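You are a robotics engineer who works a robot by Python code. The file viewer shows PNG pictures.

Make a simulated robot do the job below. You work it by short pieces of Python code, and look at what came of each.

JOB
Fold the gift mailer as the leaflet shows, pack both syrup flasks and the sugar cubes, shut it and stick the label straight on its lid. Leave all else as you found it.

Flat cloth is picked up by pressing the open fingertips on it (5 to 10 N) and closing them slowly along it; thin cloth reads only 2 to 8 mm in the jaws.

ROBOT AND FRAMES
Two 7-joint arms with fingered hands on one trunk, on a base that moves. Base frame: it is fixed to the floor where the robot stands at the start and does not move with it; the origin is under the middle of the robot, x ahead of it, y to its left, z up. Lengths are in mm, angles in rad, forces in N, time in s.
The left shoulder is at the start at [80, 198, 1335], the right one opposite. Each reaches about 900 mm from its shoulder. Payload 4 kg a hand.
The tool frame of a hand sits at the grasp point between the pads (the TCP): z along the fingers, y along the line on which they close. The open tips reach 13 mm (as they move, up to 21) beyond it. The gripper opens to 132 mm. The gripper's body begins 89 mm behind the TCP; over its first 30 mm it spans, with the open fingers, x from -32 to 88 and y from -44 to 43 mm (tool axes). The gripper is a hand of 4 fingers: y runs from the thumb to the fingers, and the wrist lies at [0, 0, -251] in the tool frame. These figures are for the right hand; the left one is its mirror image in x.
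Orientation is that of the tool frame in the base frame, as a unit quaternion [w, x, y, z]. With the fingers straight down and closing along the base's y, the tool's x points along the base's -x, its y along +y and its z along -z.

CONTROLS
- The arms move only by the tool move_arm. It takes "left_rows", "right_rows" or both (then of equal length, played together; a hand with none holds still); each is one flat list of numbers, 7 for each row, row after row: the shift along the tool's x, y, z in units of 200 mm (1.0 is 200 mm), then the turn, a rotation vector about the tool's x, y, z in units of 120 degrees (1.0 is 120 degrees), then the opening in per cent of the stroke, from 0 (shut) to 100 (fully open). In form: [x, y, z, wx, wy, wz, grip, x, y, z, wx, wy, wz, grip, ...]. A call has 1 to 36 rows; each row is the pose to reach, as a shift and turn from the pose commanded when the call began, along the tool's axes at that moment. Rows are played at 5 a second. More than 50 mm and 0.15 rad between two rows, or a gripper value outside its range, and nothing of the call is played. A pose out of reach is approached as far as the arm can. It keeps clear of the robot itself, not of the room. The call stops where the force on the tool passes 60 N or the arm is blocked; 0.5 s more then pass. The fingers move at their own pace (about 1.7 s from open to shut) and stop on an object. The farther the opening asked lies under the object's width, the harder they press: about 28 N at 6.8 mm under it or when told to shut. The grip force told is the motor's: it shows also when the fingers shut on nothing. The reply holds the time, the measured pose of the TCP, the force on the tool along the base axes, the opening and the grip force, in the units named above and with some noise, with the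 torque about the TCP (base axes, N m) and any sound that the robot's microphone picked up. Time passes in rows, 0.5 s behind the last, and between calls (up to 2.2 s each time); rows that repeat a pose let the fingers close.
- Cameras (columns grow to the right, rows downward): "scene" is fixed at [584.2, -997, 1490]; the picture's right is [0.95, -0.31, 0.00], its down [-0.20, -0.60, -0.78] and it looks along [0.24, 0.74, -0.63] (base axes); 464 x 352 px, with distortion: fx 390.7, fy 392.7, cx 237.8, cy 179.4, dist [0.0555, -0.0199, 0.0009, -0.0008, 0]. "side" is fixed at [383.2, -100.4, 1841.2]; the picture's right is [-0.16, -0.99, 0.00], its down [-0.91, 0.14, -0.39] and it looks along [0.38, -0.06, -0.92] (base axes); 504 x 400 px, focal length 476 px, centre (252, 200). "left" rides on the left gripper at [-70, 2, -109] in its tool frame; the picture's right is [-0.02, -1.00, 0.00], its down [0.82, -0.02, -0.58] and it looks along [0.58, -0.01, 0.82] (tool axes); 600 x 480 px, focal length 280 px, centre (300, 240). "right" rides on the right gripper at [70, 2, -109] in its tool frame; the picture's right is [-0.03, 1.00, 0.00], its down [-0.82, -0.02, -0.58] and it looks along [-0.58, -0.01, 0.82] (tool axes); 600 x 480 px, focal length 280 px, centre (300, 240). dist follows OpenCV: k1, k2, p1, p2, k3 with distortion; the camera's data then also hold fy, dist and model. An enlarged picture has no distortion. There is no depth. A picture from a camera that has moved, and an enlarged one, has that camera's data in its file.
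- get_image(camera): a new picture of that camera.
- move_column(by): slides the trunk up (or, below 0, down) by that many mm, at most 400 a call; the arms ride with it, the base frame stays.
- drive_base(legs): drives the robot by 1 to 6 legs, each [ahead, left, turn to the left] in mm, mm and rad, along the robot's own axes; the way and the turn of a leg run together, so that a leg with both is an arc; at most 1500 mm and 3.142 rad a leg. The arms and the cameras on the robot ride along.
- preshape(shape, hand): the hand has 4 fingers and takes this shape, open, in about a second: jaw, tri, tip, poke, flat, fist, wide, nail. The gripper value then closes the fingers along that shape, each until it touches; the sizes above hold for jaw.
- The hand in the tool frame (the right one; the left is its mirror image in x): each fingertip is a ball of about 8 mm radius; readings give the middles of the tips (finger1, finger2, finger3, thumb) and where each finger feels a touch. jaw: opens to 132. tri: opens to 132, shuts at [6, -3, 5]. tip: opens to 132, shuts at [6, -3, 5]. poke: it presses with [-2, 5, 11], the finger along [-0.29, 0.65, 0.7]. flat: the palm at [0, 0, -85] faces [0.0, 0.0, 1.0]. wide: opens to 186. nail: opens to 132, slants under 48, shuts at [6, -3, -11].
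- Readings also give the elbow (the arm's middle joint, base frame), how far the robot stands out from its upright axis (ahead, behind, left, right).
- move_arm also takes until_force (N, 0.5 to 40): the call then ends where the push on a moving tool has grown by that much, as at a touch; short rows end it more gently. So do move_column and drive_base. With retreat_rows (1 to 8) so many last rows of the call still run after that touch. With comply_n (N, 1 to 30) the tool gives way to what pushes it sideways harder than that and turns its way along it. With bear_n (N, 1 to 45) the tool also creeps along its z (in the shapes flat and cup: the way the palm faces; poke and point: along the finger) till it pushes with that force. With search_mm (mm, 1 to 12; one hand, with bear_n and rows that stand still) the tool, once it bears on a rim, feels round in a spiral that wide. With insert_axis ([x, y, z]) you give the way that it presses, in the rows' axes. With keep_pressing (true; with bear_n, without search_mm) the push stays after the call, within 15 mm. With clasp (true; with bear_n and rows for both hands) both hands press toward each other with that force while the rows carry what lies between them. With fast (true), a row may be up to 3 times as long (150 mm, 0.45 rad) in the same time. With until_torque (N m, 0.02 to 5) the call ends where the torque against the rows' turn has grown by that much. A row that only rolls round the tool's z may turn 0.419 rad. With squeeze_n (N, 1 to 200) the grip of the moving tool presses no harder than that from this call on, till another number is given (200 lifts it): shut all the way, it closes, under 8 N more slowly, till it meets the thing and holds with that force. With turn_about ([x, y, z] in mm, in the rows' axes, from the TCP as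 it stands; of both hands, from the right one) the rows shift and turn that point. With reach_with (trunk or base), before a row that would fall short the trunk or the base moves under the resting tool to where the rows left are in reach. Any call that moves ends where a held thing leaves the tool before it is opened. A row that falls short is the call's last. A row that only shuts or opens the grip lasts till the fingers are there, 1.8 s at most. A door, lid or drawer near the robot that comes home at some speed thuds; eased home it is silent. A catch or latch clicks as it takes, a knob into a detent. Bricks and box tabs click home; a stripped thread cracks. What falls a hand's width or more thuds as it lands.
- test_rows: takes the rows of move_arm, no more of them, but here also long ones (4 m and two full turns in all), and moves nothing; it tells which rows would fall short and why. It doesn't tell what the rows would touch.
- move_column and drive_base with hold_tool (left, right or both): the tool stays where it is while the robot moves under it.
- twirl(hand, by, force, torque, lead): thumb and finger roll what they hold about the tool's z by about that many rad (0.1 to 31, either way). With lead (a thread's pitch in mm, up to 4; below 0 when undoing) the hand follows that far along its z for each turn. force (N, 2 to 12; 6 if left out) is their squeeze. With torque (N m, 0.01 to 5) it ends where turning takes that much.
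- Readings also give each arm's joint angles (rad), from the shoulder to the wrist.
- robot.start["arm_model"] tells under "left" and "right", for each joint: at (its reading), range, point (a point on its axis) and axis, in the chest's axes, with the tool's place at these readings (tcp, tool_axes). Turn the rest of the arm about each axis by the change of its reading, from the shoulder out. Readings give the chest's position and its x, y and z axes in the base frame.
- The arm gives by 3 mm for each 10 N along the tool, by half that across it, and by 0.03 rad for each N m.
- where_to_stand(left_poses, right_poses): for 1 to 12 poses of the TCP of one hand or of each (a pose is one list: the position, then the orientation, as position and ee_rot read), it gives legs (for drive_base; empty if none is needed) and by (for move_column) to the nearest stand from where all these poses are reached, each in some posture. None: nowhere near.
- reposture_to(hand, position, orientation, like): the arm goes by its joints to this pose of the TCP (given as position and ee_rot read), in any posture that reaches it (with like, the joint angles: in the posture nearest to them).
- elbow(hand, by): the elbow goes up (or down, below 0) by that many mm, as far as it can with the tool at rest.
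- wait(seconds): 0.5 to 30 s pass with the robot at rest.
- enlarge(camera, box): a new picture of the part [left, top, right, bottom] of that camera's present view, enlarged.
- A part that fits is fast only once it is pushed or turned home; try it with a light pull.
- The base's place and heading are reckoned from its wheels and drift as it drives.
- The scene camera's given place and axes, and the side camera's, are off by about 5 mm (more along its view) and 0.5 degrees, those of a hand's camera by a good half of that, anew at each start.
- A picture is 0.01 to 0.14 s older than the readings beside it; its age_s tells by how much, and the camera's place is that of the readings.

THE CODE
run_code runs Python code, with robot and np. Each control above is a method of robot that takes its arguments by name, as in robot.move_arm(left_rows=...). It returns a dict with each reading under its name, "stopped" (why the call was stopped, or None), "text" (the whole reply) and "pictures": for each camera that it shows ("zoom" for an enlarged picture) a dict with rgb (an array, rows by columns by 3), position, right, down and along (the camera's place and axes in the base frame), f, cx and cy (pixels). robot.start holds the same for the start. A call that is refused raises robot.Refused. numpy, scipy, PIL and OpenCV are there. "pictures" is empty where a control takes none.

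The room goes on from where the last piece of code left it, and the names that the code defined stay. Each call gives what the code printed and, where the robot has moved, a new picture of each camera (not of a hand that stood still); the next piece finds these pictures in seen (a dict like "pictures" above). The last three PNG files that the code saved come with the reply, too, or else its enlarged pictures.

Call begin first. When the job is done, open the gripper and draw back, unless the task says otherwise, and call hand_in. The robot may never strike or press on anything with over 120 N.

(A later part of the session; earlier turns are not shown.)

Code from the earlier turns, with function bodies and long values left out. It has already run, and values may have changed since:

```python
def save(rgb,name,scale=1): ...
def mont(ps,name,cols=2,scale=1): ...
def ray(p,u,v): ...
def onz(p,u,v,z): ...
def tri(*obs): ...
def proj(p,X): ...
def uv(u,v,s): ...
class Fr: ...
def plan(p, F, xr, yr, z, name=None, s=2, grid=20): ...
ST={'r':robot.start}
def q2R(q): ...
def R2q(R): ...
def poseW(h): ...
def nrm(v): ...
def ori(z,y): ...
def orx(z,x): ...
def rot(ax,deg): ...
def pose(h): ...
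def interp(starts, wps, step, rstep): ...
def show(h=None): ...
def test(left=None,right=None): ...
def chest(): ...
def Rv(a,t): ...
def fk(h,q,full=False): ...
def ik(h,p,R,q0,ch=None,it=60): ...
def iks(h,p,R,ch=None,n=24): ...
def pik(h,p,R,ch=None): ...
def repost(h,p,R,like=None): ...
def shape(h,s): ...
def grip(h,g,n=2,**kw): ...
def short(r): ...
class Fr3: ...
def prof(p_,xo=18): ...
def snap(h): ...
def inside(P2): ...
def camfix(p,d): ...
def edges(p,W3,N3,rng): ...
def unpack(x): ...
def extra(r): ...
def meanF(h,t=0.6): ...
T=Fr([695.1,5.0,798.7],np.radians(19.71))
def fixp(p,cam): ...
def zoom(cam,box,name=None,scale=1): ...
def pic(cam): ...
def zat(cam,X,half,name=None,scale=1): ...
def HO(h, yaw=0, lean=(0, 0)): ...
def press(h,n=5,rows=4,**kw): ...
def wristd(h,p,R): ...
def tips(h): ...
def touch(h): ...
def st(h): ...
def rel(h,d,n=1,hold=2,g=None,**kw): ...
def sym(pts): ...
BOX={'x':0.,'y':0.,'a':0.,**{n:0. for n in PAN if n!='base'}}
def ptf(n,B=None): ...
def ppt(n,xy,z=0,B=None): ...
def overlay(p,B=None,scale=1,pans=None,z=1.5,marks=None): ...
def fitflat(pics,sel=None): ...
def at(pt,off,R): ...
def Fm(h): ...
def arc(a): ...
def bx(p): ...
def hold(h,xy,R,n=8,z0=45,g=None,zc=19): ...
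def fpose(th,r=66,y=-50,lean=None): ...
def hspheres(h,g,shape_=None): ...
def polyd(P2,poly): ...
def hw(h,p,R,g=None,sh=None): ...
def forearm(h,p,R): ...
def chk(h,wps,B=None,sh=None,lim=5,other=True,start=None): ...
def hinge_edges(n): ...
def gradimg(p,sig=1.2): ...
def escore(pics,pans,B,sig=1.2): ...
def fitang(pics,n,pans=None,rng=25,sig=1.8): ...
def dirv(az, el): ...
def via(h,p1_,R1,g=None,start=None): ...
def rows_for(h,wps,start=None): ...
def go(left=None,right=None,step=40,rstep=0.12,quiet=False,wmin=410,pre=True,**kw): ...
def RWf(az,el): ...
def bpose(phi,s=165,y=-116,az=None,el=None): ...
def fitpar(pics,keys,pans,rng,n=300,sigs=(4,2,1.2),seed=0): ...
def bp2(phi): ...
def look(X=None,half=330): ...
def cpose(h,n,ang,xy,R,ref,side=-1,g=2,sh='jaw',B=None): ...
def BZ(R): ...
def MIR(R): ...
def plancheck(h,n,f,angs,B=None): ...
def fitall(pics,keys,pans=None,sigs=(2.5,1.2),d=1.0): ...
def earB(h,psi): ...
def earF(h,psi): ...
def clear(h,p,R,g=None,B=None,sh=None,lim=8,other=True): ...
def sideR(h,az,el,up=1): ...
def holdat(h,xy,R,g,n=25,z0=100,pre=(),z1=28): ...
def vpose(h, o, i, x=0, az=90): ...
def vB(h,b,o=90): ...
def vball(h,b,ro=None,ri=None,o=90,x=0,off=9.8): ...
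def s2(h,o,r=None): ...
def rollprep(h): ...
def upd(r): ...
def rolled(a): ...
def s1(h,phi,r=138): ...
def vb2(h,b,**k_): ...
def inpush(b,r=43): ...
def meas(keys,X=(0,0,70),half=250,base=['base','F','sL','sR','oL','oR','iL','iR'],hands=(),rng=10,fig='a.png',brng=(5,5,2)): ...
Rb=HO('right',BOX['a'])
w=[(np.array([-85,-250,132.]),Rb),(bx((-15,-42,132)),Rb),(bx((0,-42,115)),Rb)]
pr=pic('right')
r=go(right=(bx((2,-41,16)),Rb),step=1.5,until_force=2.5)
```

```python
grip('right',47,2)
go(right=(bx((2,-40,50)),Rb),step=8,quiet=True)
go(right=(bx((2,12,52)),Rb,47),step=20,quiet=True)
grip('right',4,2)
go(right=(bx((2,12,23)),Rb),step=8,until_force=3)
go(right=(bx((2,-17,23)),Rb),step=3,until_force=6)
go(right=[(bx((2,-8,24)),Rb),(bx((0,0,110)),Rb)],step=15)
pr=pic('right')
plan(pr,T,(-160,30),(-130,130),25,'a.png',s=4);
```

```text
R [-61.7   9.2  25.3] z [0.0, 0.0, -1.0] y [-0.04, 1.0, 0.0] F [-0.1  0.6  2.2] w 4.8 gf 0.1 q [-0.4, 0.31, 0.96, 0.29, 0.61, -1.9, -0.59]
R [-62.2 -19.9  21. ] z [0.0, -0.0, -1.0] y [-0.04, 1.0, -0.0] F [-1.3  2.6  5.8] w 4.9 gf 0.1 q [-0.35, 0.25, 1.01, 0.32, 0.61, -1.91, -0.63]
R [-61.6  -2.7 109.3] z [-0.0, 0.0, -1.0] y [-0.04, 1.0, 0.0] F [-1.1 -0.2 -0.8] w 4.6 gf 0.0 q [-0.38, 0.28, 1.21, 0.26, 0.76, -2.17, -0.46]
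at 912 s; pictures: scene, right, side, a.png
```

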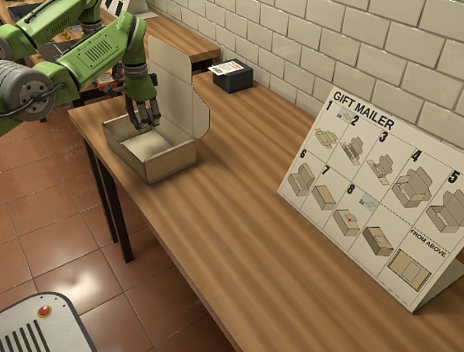

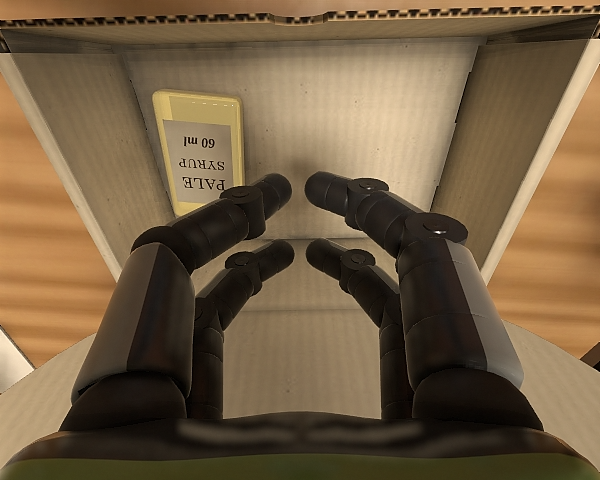

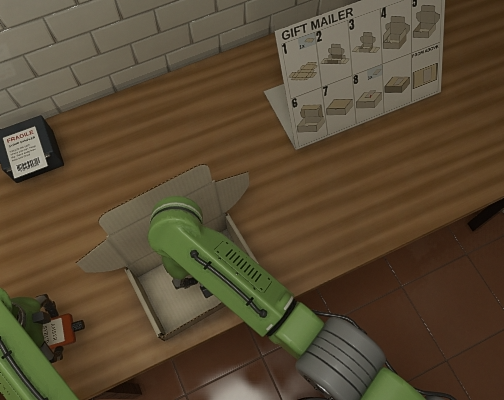

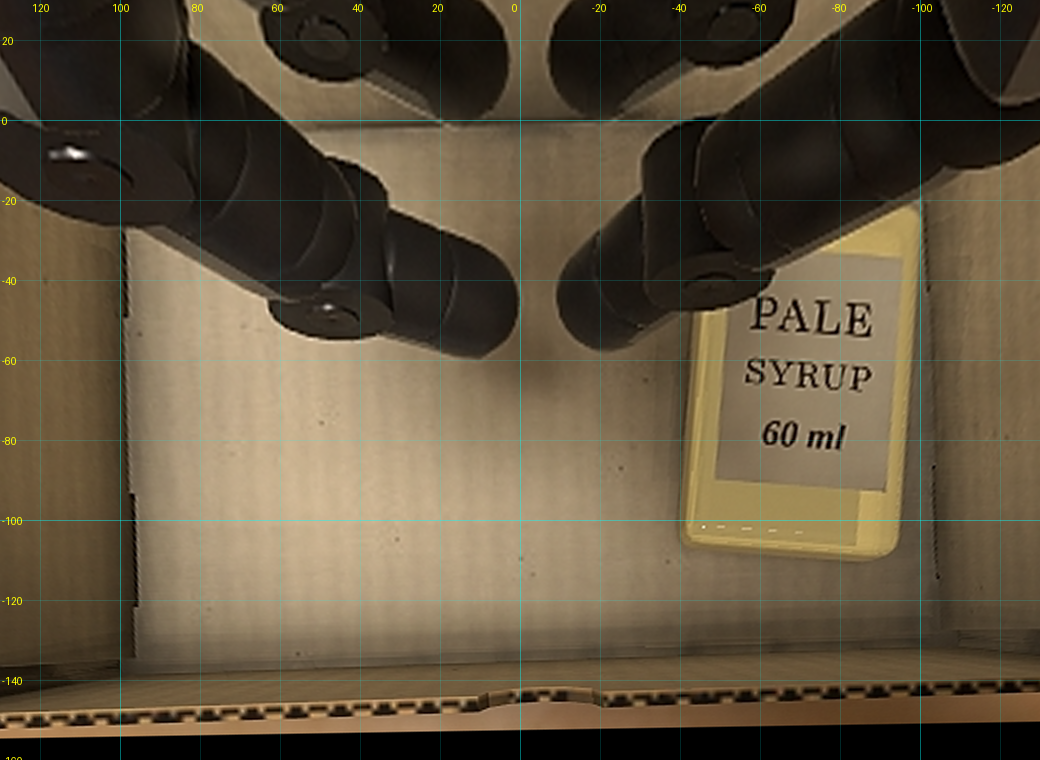

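```python
R1=HO('right',BOX['a']-5)
w=[(bx((2,-57,70)),R1,4),(bx((2,-57,46)),R1,4)]
chk('right',w)
go(right=w,step=15,quiet=True)
go(right=(bx((2,-57,32)),R1),step=1.5,until_force=2.5)
p,R=pose('right')
tg=[(p+np.array([-0.5,7.5*t,0]),rot('z',5*t)@R,4) for t in (0,0,0.2,0.4,0.6,0.8,1,1)]
r=upd(robot.move_arm(right_rows=rows_for('right',tg),bear_n=4)); extra(r); show('right')
go(right=[(pose('right')[0]+[0,0,15],Rb),(bx((0,0,110)),Rb)],step=15)
pr=pic('right')
plan(pr,T,(-160,30),(-130,130),25,'a.png',s=4);
```

```text
seg 1 {'sR': (4, 'prox-', 1.0), 'iR': (4, 'prox-', 1.0)} wd 604
  STOPPED: stopped in row 9 (right hand): the force on the tool changed by as much as was asked; the commanded pose now lies on the row's line, as far along as the tool got
R [-61.5 -58.4  38.1] z [-0.0, -0.0, -1.0] y [0.06, 1.0, -0.0] F [ 1.  -0.1 -0.2] w 4.9 gf 0.0 q [-0.28, 0.17, 1.12, 0.34, 0.66, -2.01, -0.56]
R [-62.2 -52.9  37.3] z [0.0, -0.02, -1.0] y [-0.04, 1.0, -0.02] F [ 0.  -1.1  4.5] w 5.8 gf 0.0 q [-0.3, 0.18, 1.1, 0.35, 0.65, -2.01, -0.64]
R [-64.8  -2.2 108.5] z [-0.0, 0.01, -1.0] y [-0.04, 1.0, 0.01] F [0.  0.1 0. ] w 5.5 gf 0.1 q [-0.38, 0.26, 1.23, 0.27, 0.78, -2.18, -0.45]
at 919 s; pictures: scene, right, side, a.png
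```

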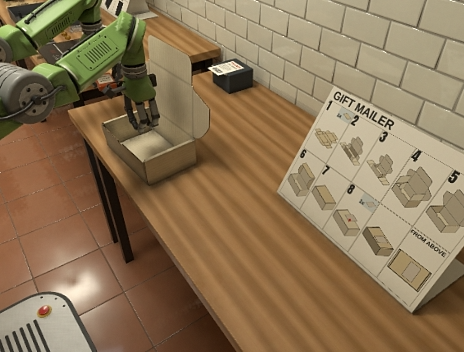

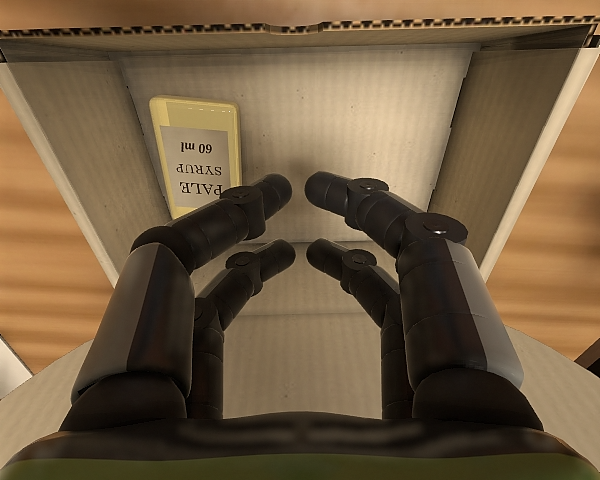

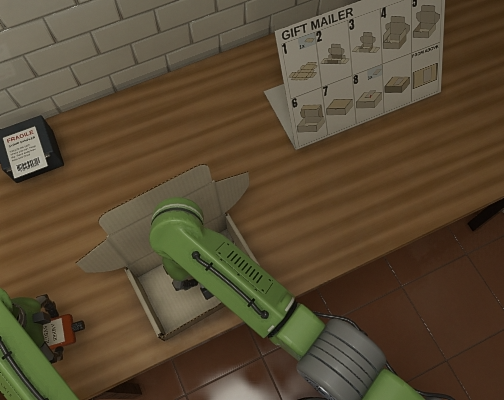

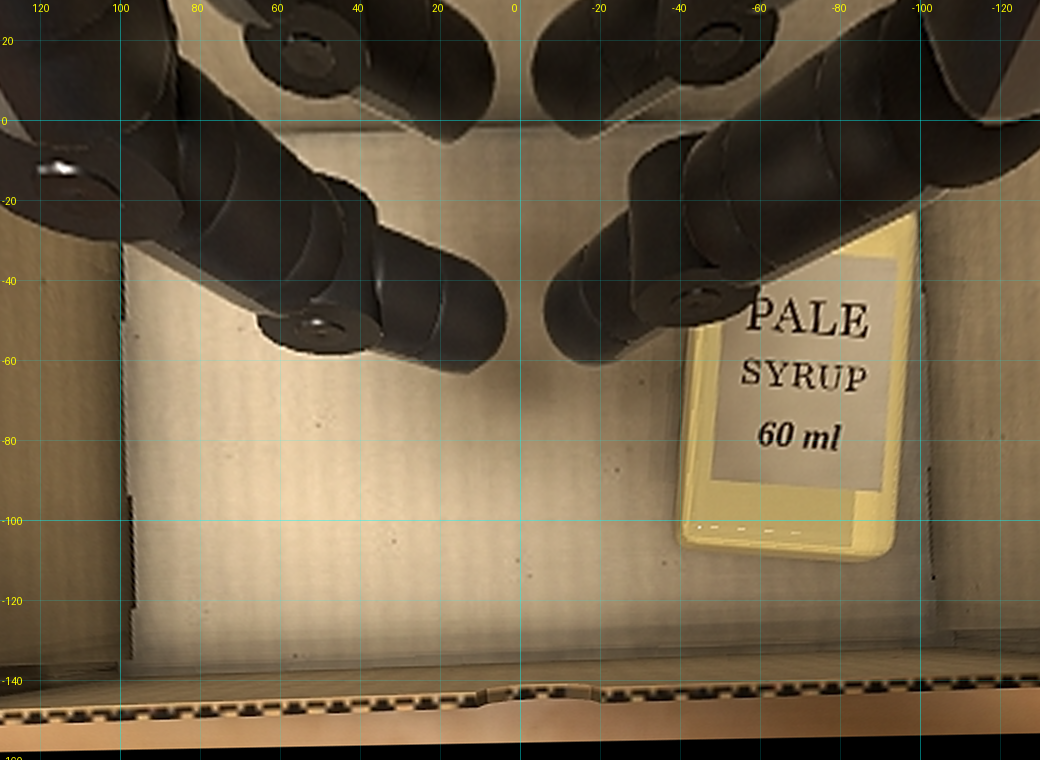

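```python
grip('right',0,2,squeeze_n=28)
go(right=[(bx((2,-57,70)),R1),(bx((2,-57,44)),R1)],step=15,quiet=True)
go(right=(bx((2,-57,32)),R1),step=1.5,until_force=2.5)
ims=[]
for k in range(2):
    p,R=pose('right')
    tg=[(p+np.array([-0.2,6*t,0]),rot('z',4*t)@R,0) for t in (0,0.25,0.5,0.75,1,1,1)]
    r=upd(robot.move_arm(right_rows=rows_for('right',tg),bear_n=5,keep_pressing=True)); extra(r); show('right'); print(r['right_fingertips'])
    ims.append(plan(pic('right'),T,(-140,0),(-130,0),25,s=4))
mont(ims,'a.png',2)
```

```text
STOPPED: stopped in row 8 (right hand): the force on the tool changed by as much as was asked; the commanded pose now lies on the row's line, as far along as the tool got
R [-59.4 -59.6  36.5] z [0.0, 0.0, -1.0] y [0.05, 1.0, 0.0] F [-0.1  0.5  0.8] w 0.1 gf 27.7 q [-0.28, 0.17, 1.12, 0.35, 0.67, -2.01, -0.56]
R [-58.8 -54.2  35.8] z [0.0, -0.01, -1.0] y [-0.02, 1.0, -0.01] F [-0.5  0.3  4.4] w 0.1 gf 28.3 q [-0.29, 0.19, 1.1, 0.35, 0.66, -2.01, -0.62]
[[18.1, 5.9, 4.3], [-18.1, 5.4, 4.0], [-18.7, -3.4, 3.6], [18.8, -3.2, 3.9]]
R [-59.6 -46.8  36.5] z [0.0, -0.0, -1.0] y [-0.09, 1.0, -0.0] F [ 0.3 -1.4  4.5] w 0.1 gf 28.1 q [-0.3, 0.2, 1.09, 0.36, 0.66, -2.01, -0.68]
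[[18.1, 5.9, 4.3], [-18.1, 5.4, 4.0], [-18.7, -3.4, 3.6], [18.8, -3.2, 3.9]]
at 928 s; pictures: scene, right, side, a.png
```

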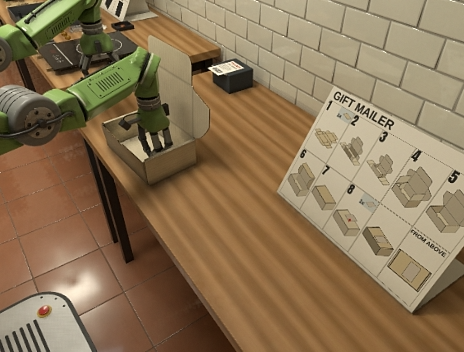

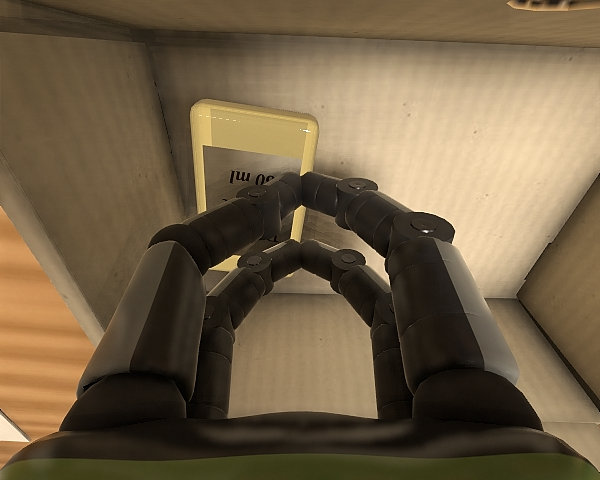

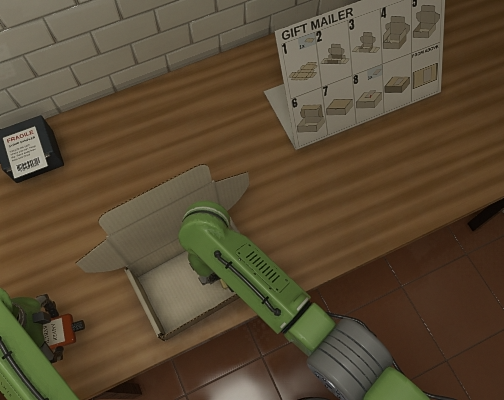

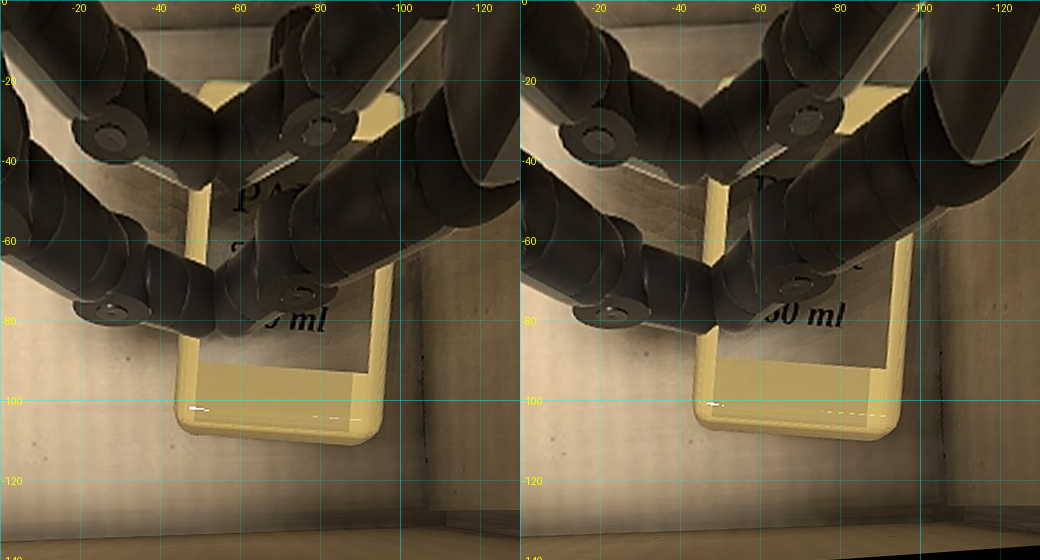

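```python
go(right=[(pose('right')[0]+[0,0,15],Rb),(bx((0,-20,110)),Rb)],step=15)
pr=pic('right')
fitpar([pr],['x','y','a'],['base','F','sL','sR'],(5,5,2),n=80,sigs=(2.5,1.2)); print(BOX)
for g in (80,90,100):
  for ln in (0,4,7):
    R=rot('z',BOX['a'])@HO('right',0,(0,ln)); hw_=(1.32*g-1.5)/2+8
    p=at(bx((2,-101,26)),(0,-hw_,5),R)
    print(g,ln,p.round(),clear('right',p,R,g,lim=10))
mont([overlay(pr,scale=1.5)],'a.png',1)
```

```text
R [-64.4 -23.5 106.2] z [0.0, 0.01, -1.0] y [-0.03, 1.0, 0.01] F [ 0.3  0.6 -1.4] w 0.1 gf 28.1 q [-0.35, 0.22, 1.27, 0.27, 0.77, -2.18, -0.48]
{'x': -63.6, 'y': -2.26, 'a': 2.12} 11.6
{'x': -63.6, 'y': -2.26, 'a': 2.12, 'F': 87.5, 'B': 86, 'lid': -0.5, 'tuck': 0.0, 'eFL': 90, 'eBL': 90, 'wL': 0.0, 'oL': 90, 'sL': 90, 'iL': 90, 'eFR': 90, 'eBR': 90, 'wR': 0, 'oR': 90, 'sR': 90, 'iR': 90}
80 0 [-60. -43.  31.] {'eFR': (1, 'mid-'), 'eBR': (1, 'mid-'), 'oR': (3, 'mid-'), 'sR': (6, 'prox-'), 'iR': (-3, 'mid-')}
80 4 [-60. -43.  27.] {'base': (6, 'dist+'), 'eFR': (2, 'mid-'), 'eBR': (2, 'mid-'), 'oR': (5, 'mid-'), 'sR': (9, 'prox-'), 'iR': (-2, 'mid-'), 'table': (9, 'dist+')}
80 7 [-60. -43.  24.] {'base': (0, 'dist+'), 'eFR': (3, 'mid-'), 'eBR': (3, 'mid-'), 'oR': (5, 'mid-'), 'iR': (-1, 'mid-'), 'table': (3, 'dist+')}
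90 0 [-60. -37.  31.] {'eFR': (4, 'mid-'), 'eBR': (4, 'mid-'), 'oR': (6, 'mid-'), 'iR': (0, 'mid-')}
90 4 [-60. -36.  26.] {'base': (5, 'dist+'), 'eFR': (5, 'mid-'), 'eBR': (5, 'mid-'), 'oR': (7, 'mid-'), 'iR': (1, 'mid-'), 'table': (8, 'dist+')}
90 7 [-60. -36.  23.] {'base': (-2, 'dist+'), 'eFR': (6, 'dist-'), 'eBR': (6, 'dist-'), 'oR': (8, 'dist-'), 'iR': (2, 'dist-'), 'table': (1, 'dist+')}
100 0 [-61. -30.  31.] {'eFR': (6, 'dist-'), 'eBR': (6, 'dist-'), 'oR': (8, 'dist-'), 'iR': (2, 'dist-')}
100 4 [-61. -30.  26.] {'base': (4, 'dist+'), 'eFR': (6, 'dist-'), 'eBR': (6, 'dist-'), 'oR': (8, 'dist-'), 'iR': (2, 'dist-'), 'table': (7, 'dist+')}
100 7 [-61. -30.  22.] {'base': (-3, 'dist+'), 'eFR': (6, 'dist-'), 'eBR': (6, 'dist-'), 'oR': (8, 'dist-'), 'iR': (2, 'dist-'), 'table': (0, 'dist+')}
at 929 s; pictures: scene, right, side, a.png
```

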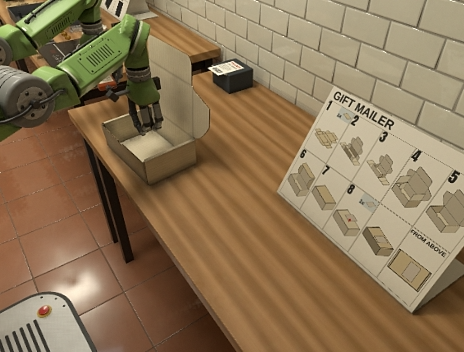

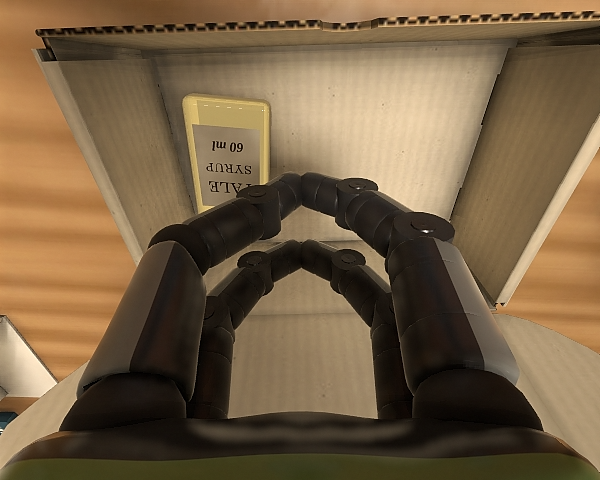

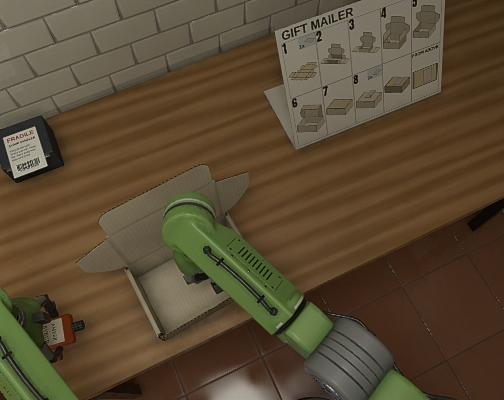

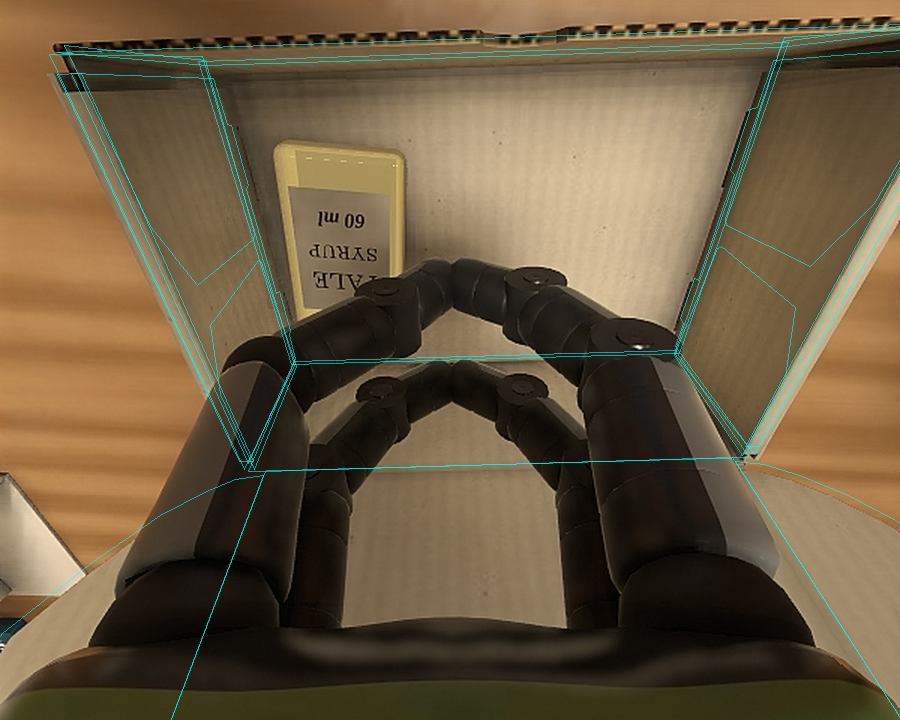

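```python
Rb=HO('right',BOX['a'])
grip('right',100,3); show('right'); print(ST['r']['right_fingertips'])
tp=lambda y,z: at(bx((4,y,z)),(0,-74,5),Rb)
go(right=[(tp(-94,100),Rb),(tp(-94,45),Rb)],step=10,until_force=3)
go(right=[(tp(-100,36),Rb)],step=2,until_force=3)
go(right=[(tp(-100,18),Rb)],step=1.5,until_force=8)
print(touch('right'))
I=plan(pic('right'),T,(-140,30),(-130,0),25,'a.png',s=4)
```

```text
R [-64.3 -23.8 105.7] z [-0.0, 0.01, -1.0] y [-0.03, 1.0, 0.01] F [-0.6  0.4  0.6] w 131.1 gf 0.1 q [-0.35, 0.22, 1.26, 0.27, 0.77, -2.18, -0.48]
[[17.9, 73.3, 5.4], [-18.6, 73.8, 5.0], [-17.5, -74.5, 4.5], [19.1, -73.7, 4.2]]
R [-58.1 -19.5  53.7] z [-0.0, -0.0, -1.0] y [-0.04, 1.0, -0.0] F [0.6 0.4 0.6] w 131.0 gf 0.0 q [-0.35, 0.26, 1.1, 0.3, 0.68, -2.03, -0.57]
R [-58.3 -28.7  39.2] z [0.0, 0.0, -1.0] y [-0.04, 1.0, 0.0] F [-1.3 -0.5  0.3] w 131.0 gf 0.0 q [-0.33, 0.23, 1.08, 0.33, 0.66, -2.0, -0.61]
  STOPPED: stopped in row 10 (right hand): the force on the tool changed by as much as was asked; the commanded pose now lies on the row's line, as far along as the tool got
R [-59.5 -29.3  34.5] z [0.01, -0.01, -1.0] y [-0.04, 1.0, -0.01] F [ 0.8 -0.8  3.5] w 132.0 gf 0.1 q [-0.34, 0.22, 1.07, 0.33, 0.64, -1.98, -0.61]
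[None, None, [-18.6, -73.8, 11.8], [18.1, -69.2, 11.1]]
at 938 s; pictures: scene, right, side, a.png
```

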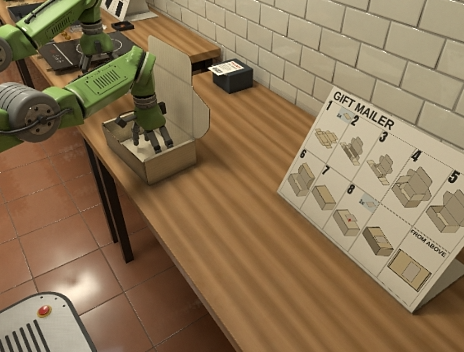

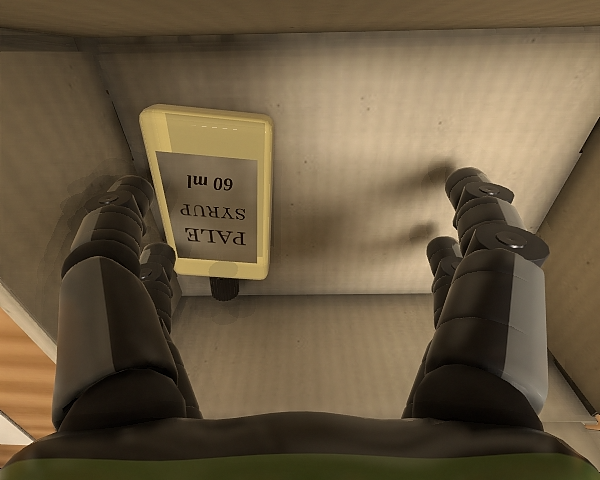

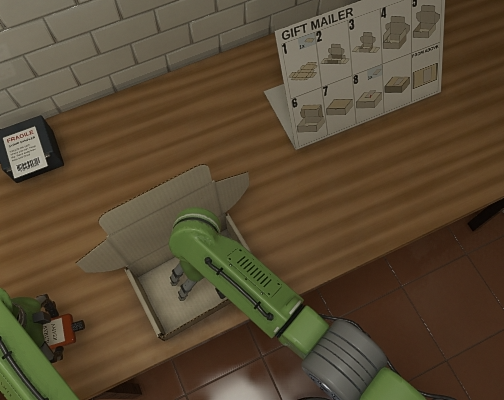

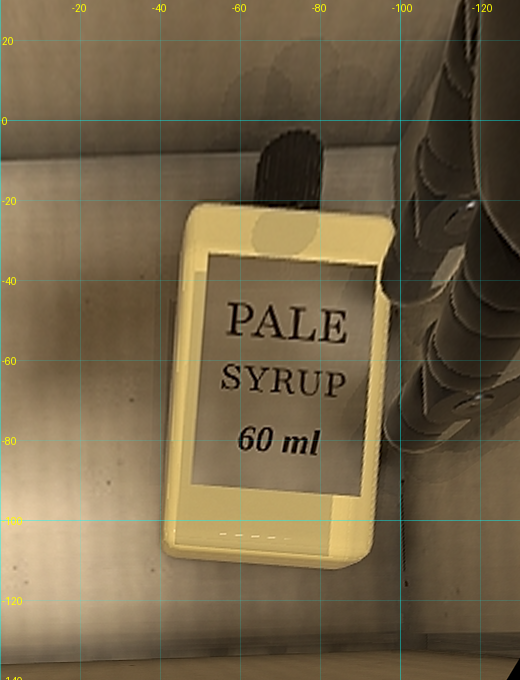

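```python
p,R=pose('right')
tg=[(p+np.array([-0.2,7*t,0]),R,100) for t in (0.15,0.3,0.45,0.6,0.8,1,1)]
r=upd(robot.move_arm(right_rows=rows_for('right',tg),bear_n=3)); extra(r); show('right'); print(touch('right'))
I=plan(pic('right'),T,(-140,30),(-130,0),25,'a.png',s=4)
```

```text
R [-60.5 -22.8  32.8] z [0.0, -0.01, -1.0] y [-0.04, 1.0, -0.01] F [ 0.4 -1.1  2. ] w 131.7 gf 0.1 q [-0.35, 0.24, 1.06, 0.32, 0.64, -1.98, -0.6]
[None, None, [-18.4, -74.3, 11.1], [18.0, -71.3, 11.1]]
at 940 s; pictures: scene, right, side, a.png
```

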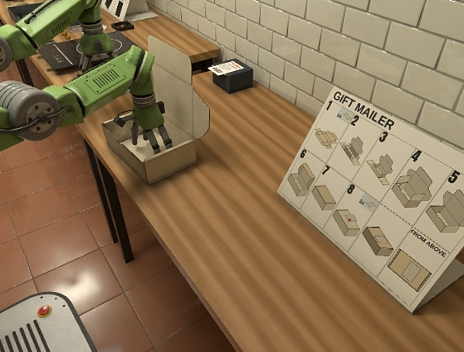

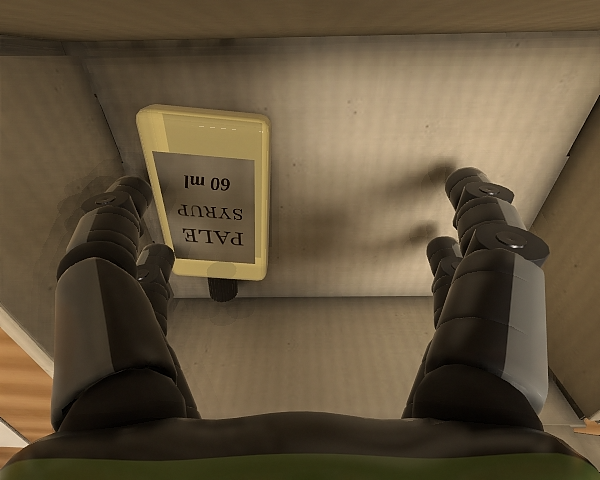

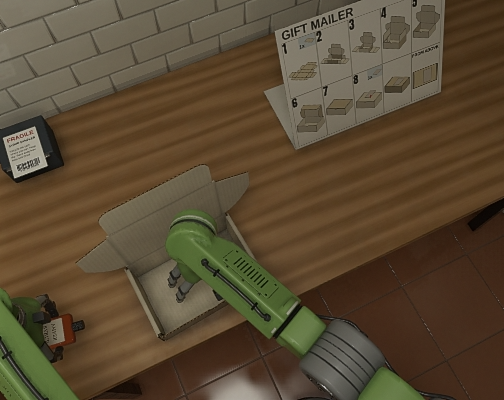

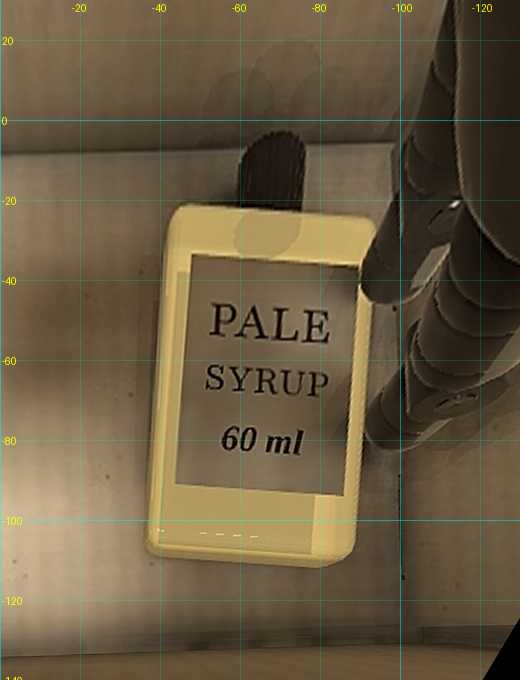

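```python
go(right=[(tp(-96,38),Rb),(tp(-100.5,34),Rb)],step=3,quiet=True)
go(right=[(tp(-100.5,17),Rb)],step=2,until_force=5)
go(right=[(tp(-95.5,17),Rb)],step=1,until_force=5)
go(right=[(tp(-98,18),Rb),(tp(-97,45),Rb),(tp(-90,115),Rb)],step=10)
I=plan(pic('right'),T,(-160,30),(-130,130),25,'a.png',s=4)
```

```text
R [-59.9 -29.7  22.4] z [-0.0, -0.0, -1.0] y [-0.04, 1.0, -0.0] F [-0.4 -0.5 -0.2] w 131.8 gf 0.0 q [-0.33, 0.25, 1.03, 0.32, 0.64, -1.96, -0.63]
R [-58.1 -25.3  22.4] z [0.01, -0.0, -1.0] y [-0.04, 1.0, -0.0] F [ 1.6 -0.   1. ] w 131.8 gf 0.0 q [-0.34, 0.25, 1.03, 0.32, 0.63, -1.94, -0.62]
R [-58.1 -15.4 120.3] z [-0.0, 0.01, -1.0] y [-0.04, 1.0, 0.01] F [-0.  -0.3 -0.4] w 131.8 gf 0.1 q [-0.35, 0.29, 1.24, 0.26, 0.81, -2.24, -0.44]
at 949 s; pictures: scene, right, side, a.png
```

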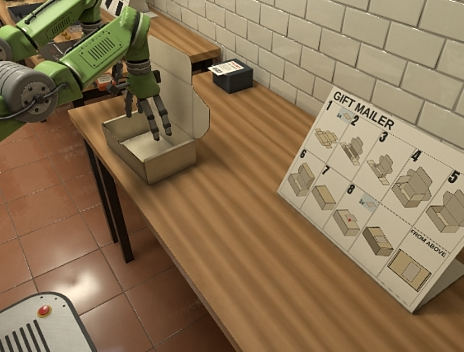

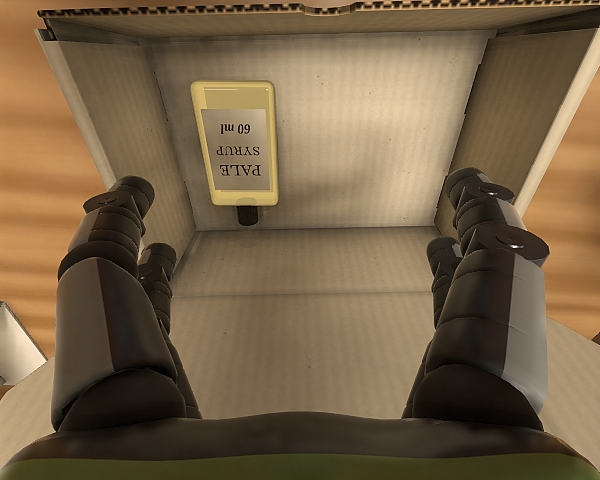

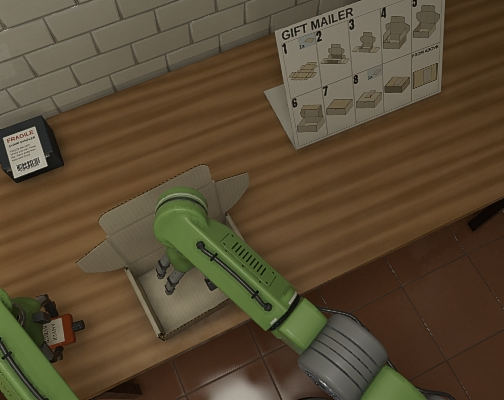

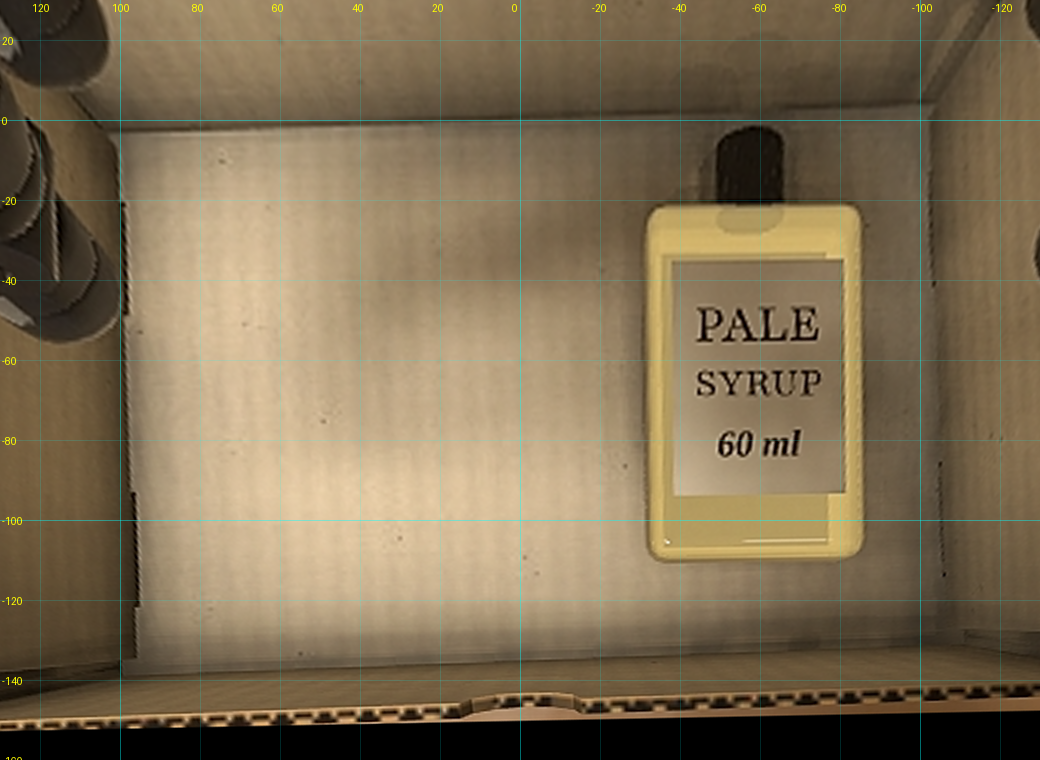

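```python
w=[(bx((-20,-25,135)),Rb,65),(np.array([-85,-260,135.]),Rb,65),(np.array([-50,-260,135.]),HO('right',0),65)]
chk('right',w); go(right=w,quiet=True)
Lb=HO('left',BOX['a'])
w=via('left',(-90,285,132),Lb,0)+[(bx((-18,41,132)),Lb,0),(bx((0,41,115)),Lb,0)]
chk('left',[(a_,b_,40) for a_,b_,_ in w],start=(*pose('left'),40))
go(left=w,step=20,rstep=0.09)
pl=pic('left')
fitpar([pl],['x','y','a'],['base','F','sL','sR'],(5,5,2),n=80,sigs=(2.5,1.2))
mont([overlay(pl,scale=1.5)],'a.png',1)
```

```text
L [-66.8  38.7 115.3] z [-0.0, -0.01, -1.0] y [0.03, -1.0, 0.01] F [-0.1  0.  -1.4] w 50.5 gf 15.0 q [-0.31, 0.19, 1.44, 0.13, 0.77, -2.18, -0.47]
{'x': -61.57, 'y': -2.36, 'a': 1.92} 10.6
at 960 s; pictures: scene, right, left, side, a.png
```

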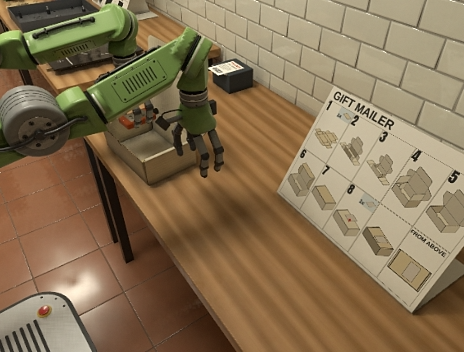

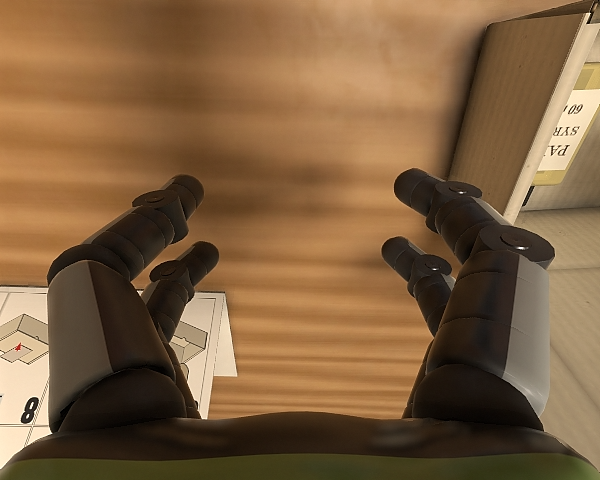

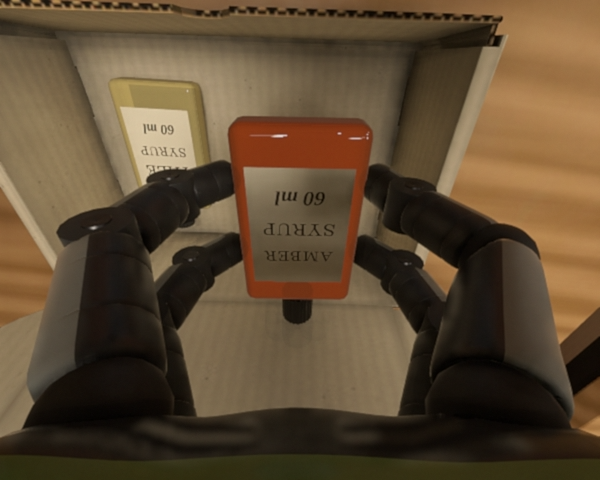

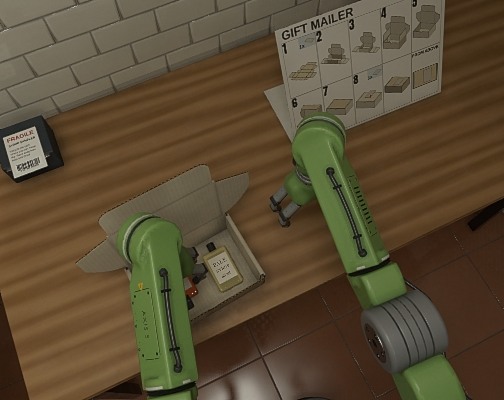

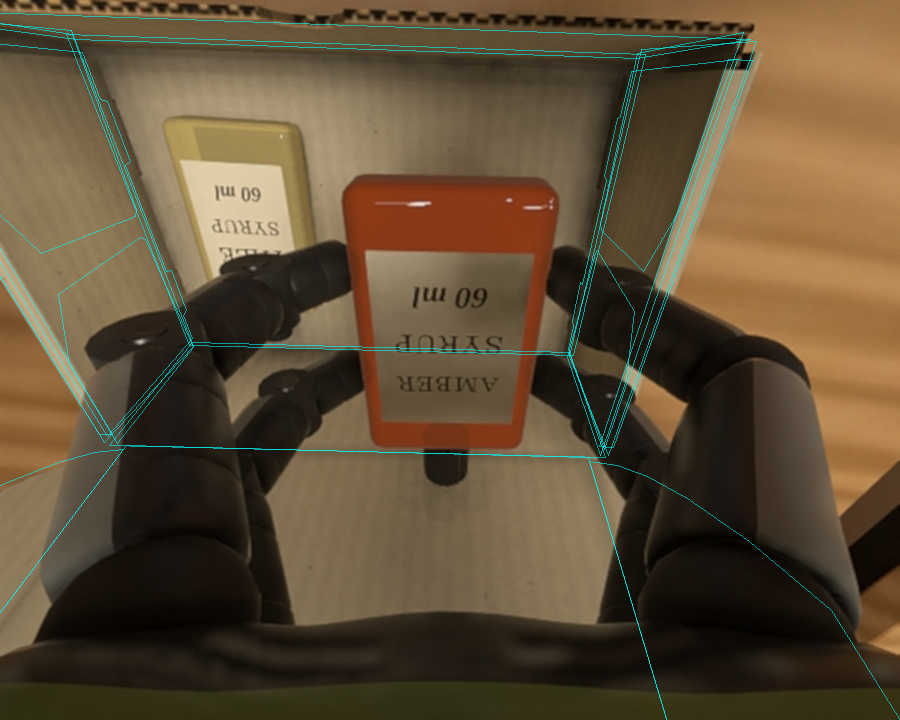

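```python
Lb=HO('left',BOX['a'])
go(left=(bx((1,41,32)),Lb),step=10,until_force=4)
r=go(left=(bx((1,41,15)),Lb),step=1.5,until_force=2.5)
print(meanF('left'))
grip('left',47,2)
go(left=(bx((1,40,50)),Lb),step=8,quiet=True)
go(left=(bx((1,-7,52)),Lb,47),step=20,quiet=True)
grip('left',0,2)
go(left=(bx((1,-7,27)),Lb),step=4,until_force=3)
go(left=(bx((1,12,27)),Lb),step=2,until_force=6)
I=plan(pic('left'),T,(-160,30),(-130,130),25,'a.png',s=4)
```

```text
L [-60.4  39.   31. ] z [0.01, 0.0, -1.0] y [0.04, -1.0, -0.0] F [ 0.4  0.2 -1.3] w 50.5 gf 15.0 q [-0.31, 0.2, 1.21, 0.2, 0.63, -1.95, -0.6]
  STOPPED: stopped in row 11 (left hand): the force on the tool changed by as much as was asked; the commanded pose now lies on the row's line, as far along as the tool got
L [-61.9  39.8  20.6] z [-0.0, 0.01, -1.0] y [0.03, -1.0, -0.01] F [-0.3 -0.5 -0.9] w 50.4 gf 15.2 q [-0.31, 0.21, 1.17, 0.2, 0.62, -1.93, -0.61]
[-0.1 -0.   0.2]
L [-59.6  -8.5  28.7] z [0.0, 0.01, -1.0] y [0.03, -1.0, -0.01] F [0.1 0.5 0.1] w 0.0 gf 14.8 q [-0.4, 0.32, 1.09, 0.16, 0.61, -1.91, -0.54]
L [-61.2   9.2  28.5] z [0.0, 0.0, -1.0] y [0.04, -1.0, -0.0] F [-0.1 -1.   3.5] w 0.0 gf 15.0 q [-0.37, 0.26, 1.14, 0.18, 0.62, -1.92, -0.56]
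at 978 s; pictures: scene, left, side, a.png
```

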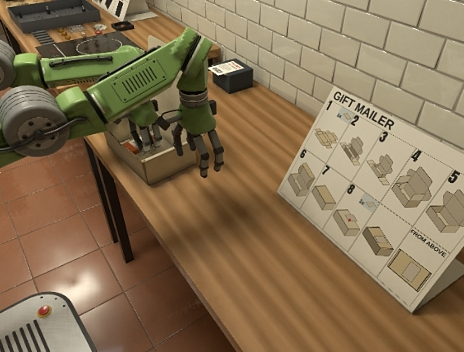

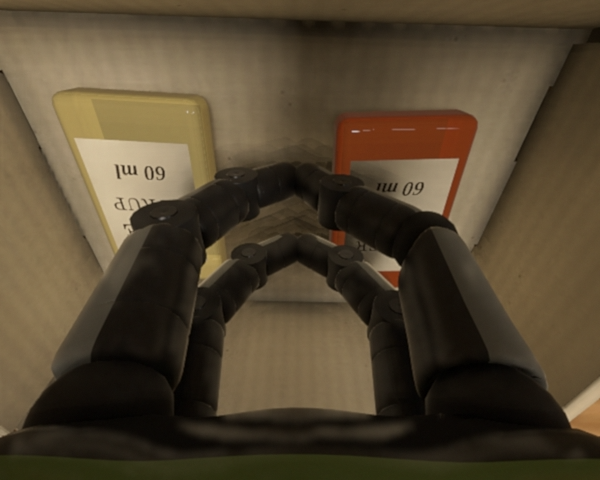

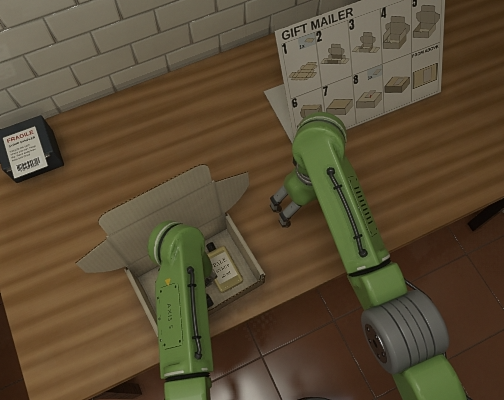

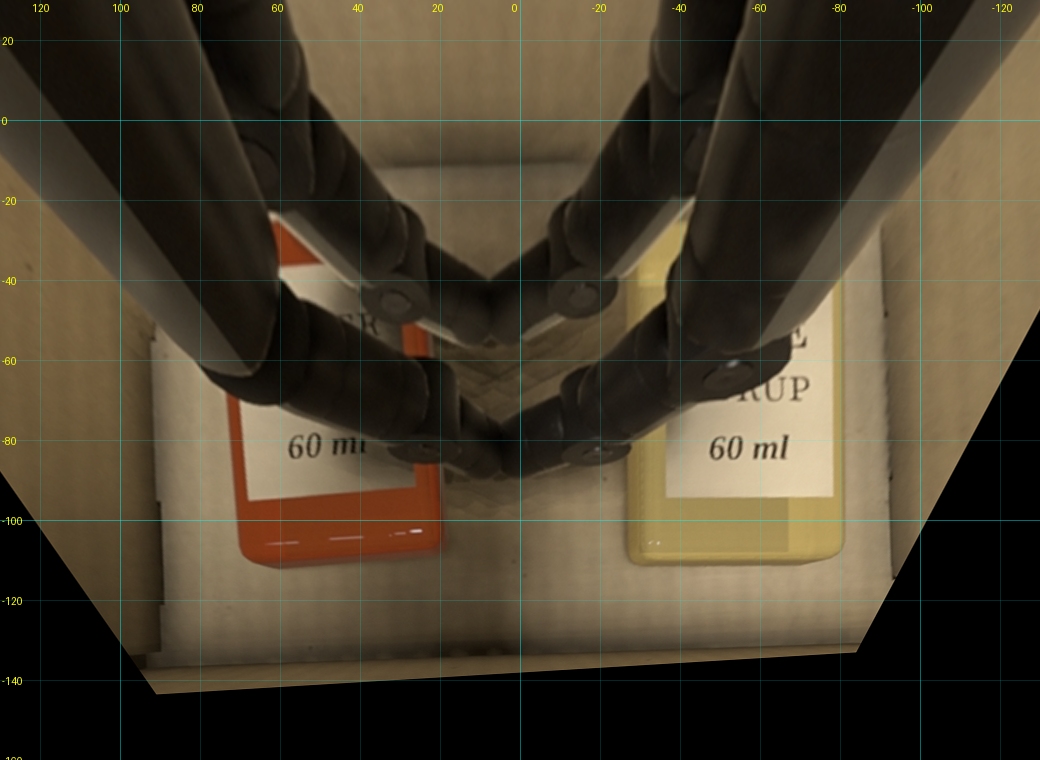

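```python
go(left=[(bx((1,0,27)),Lb),(bx((1,-2,21)),Lb)],step=3,until_force=4)
go(left=(bx((1,16,21)),Lb),step=2,until_force=8)
go(left=[(bx((1,6,22)),Lb),(bx((0,2,60)),Lb),(bx((0,2,112)),Lb,60)],step=12)
I=plan(pic('left'),T,(-160,30),(-130,130),25,'a.png',s=4)
```

```text
STOPPED: stopped in row 7 (left hand): the force on the tool changed by as much as was asked; the commanded pose now lies on the row's line, as far along as the tool got
L [-59.7  -4.   20.5] z [-0.0, -0.0, -1.0] y [0.03, -1.0, 0.0] F [1.2 0.3 1.7] w 0.0 gf 15.0 q [-0.39, 0.3, 1.09, 0.17, 0.61, -1.9, -0.56]
L [-62.6  14.   22.7] z [0.0, -0.0, -1.0] y [0.04, -1.0, 0.0] F [-0.8 -1.3  2.2] w 0.0 gf 15.6 q [-0.35, 0.24, 1.15, 0.19, 0.62, -1.91, -0.57]
L [-62.   -0.6 112.8] z [0.0, 0.0, -1.0] y [0.04, -1.0, -0.0] F [-0.1  0.  -0.3] w 47.4 gf 0.1 q [-0.38, 0.32, 1.33, 0.07, 0.73, -2.13, -0.43]
at 985 s; pictures: scene, left, side, a.png
```

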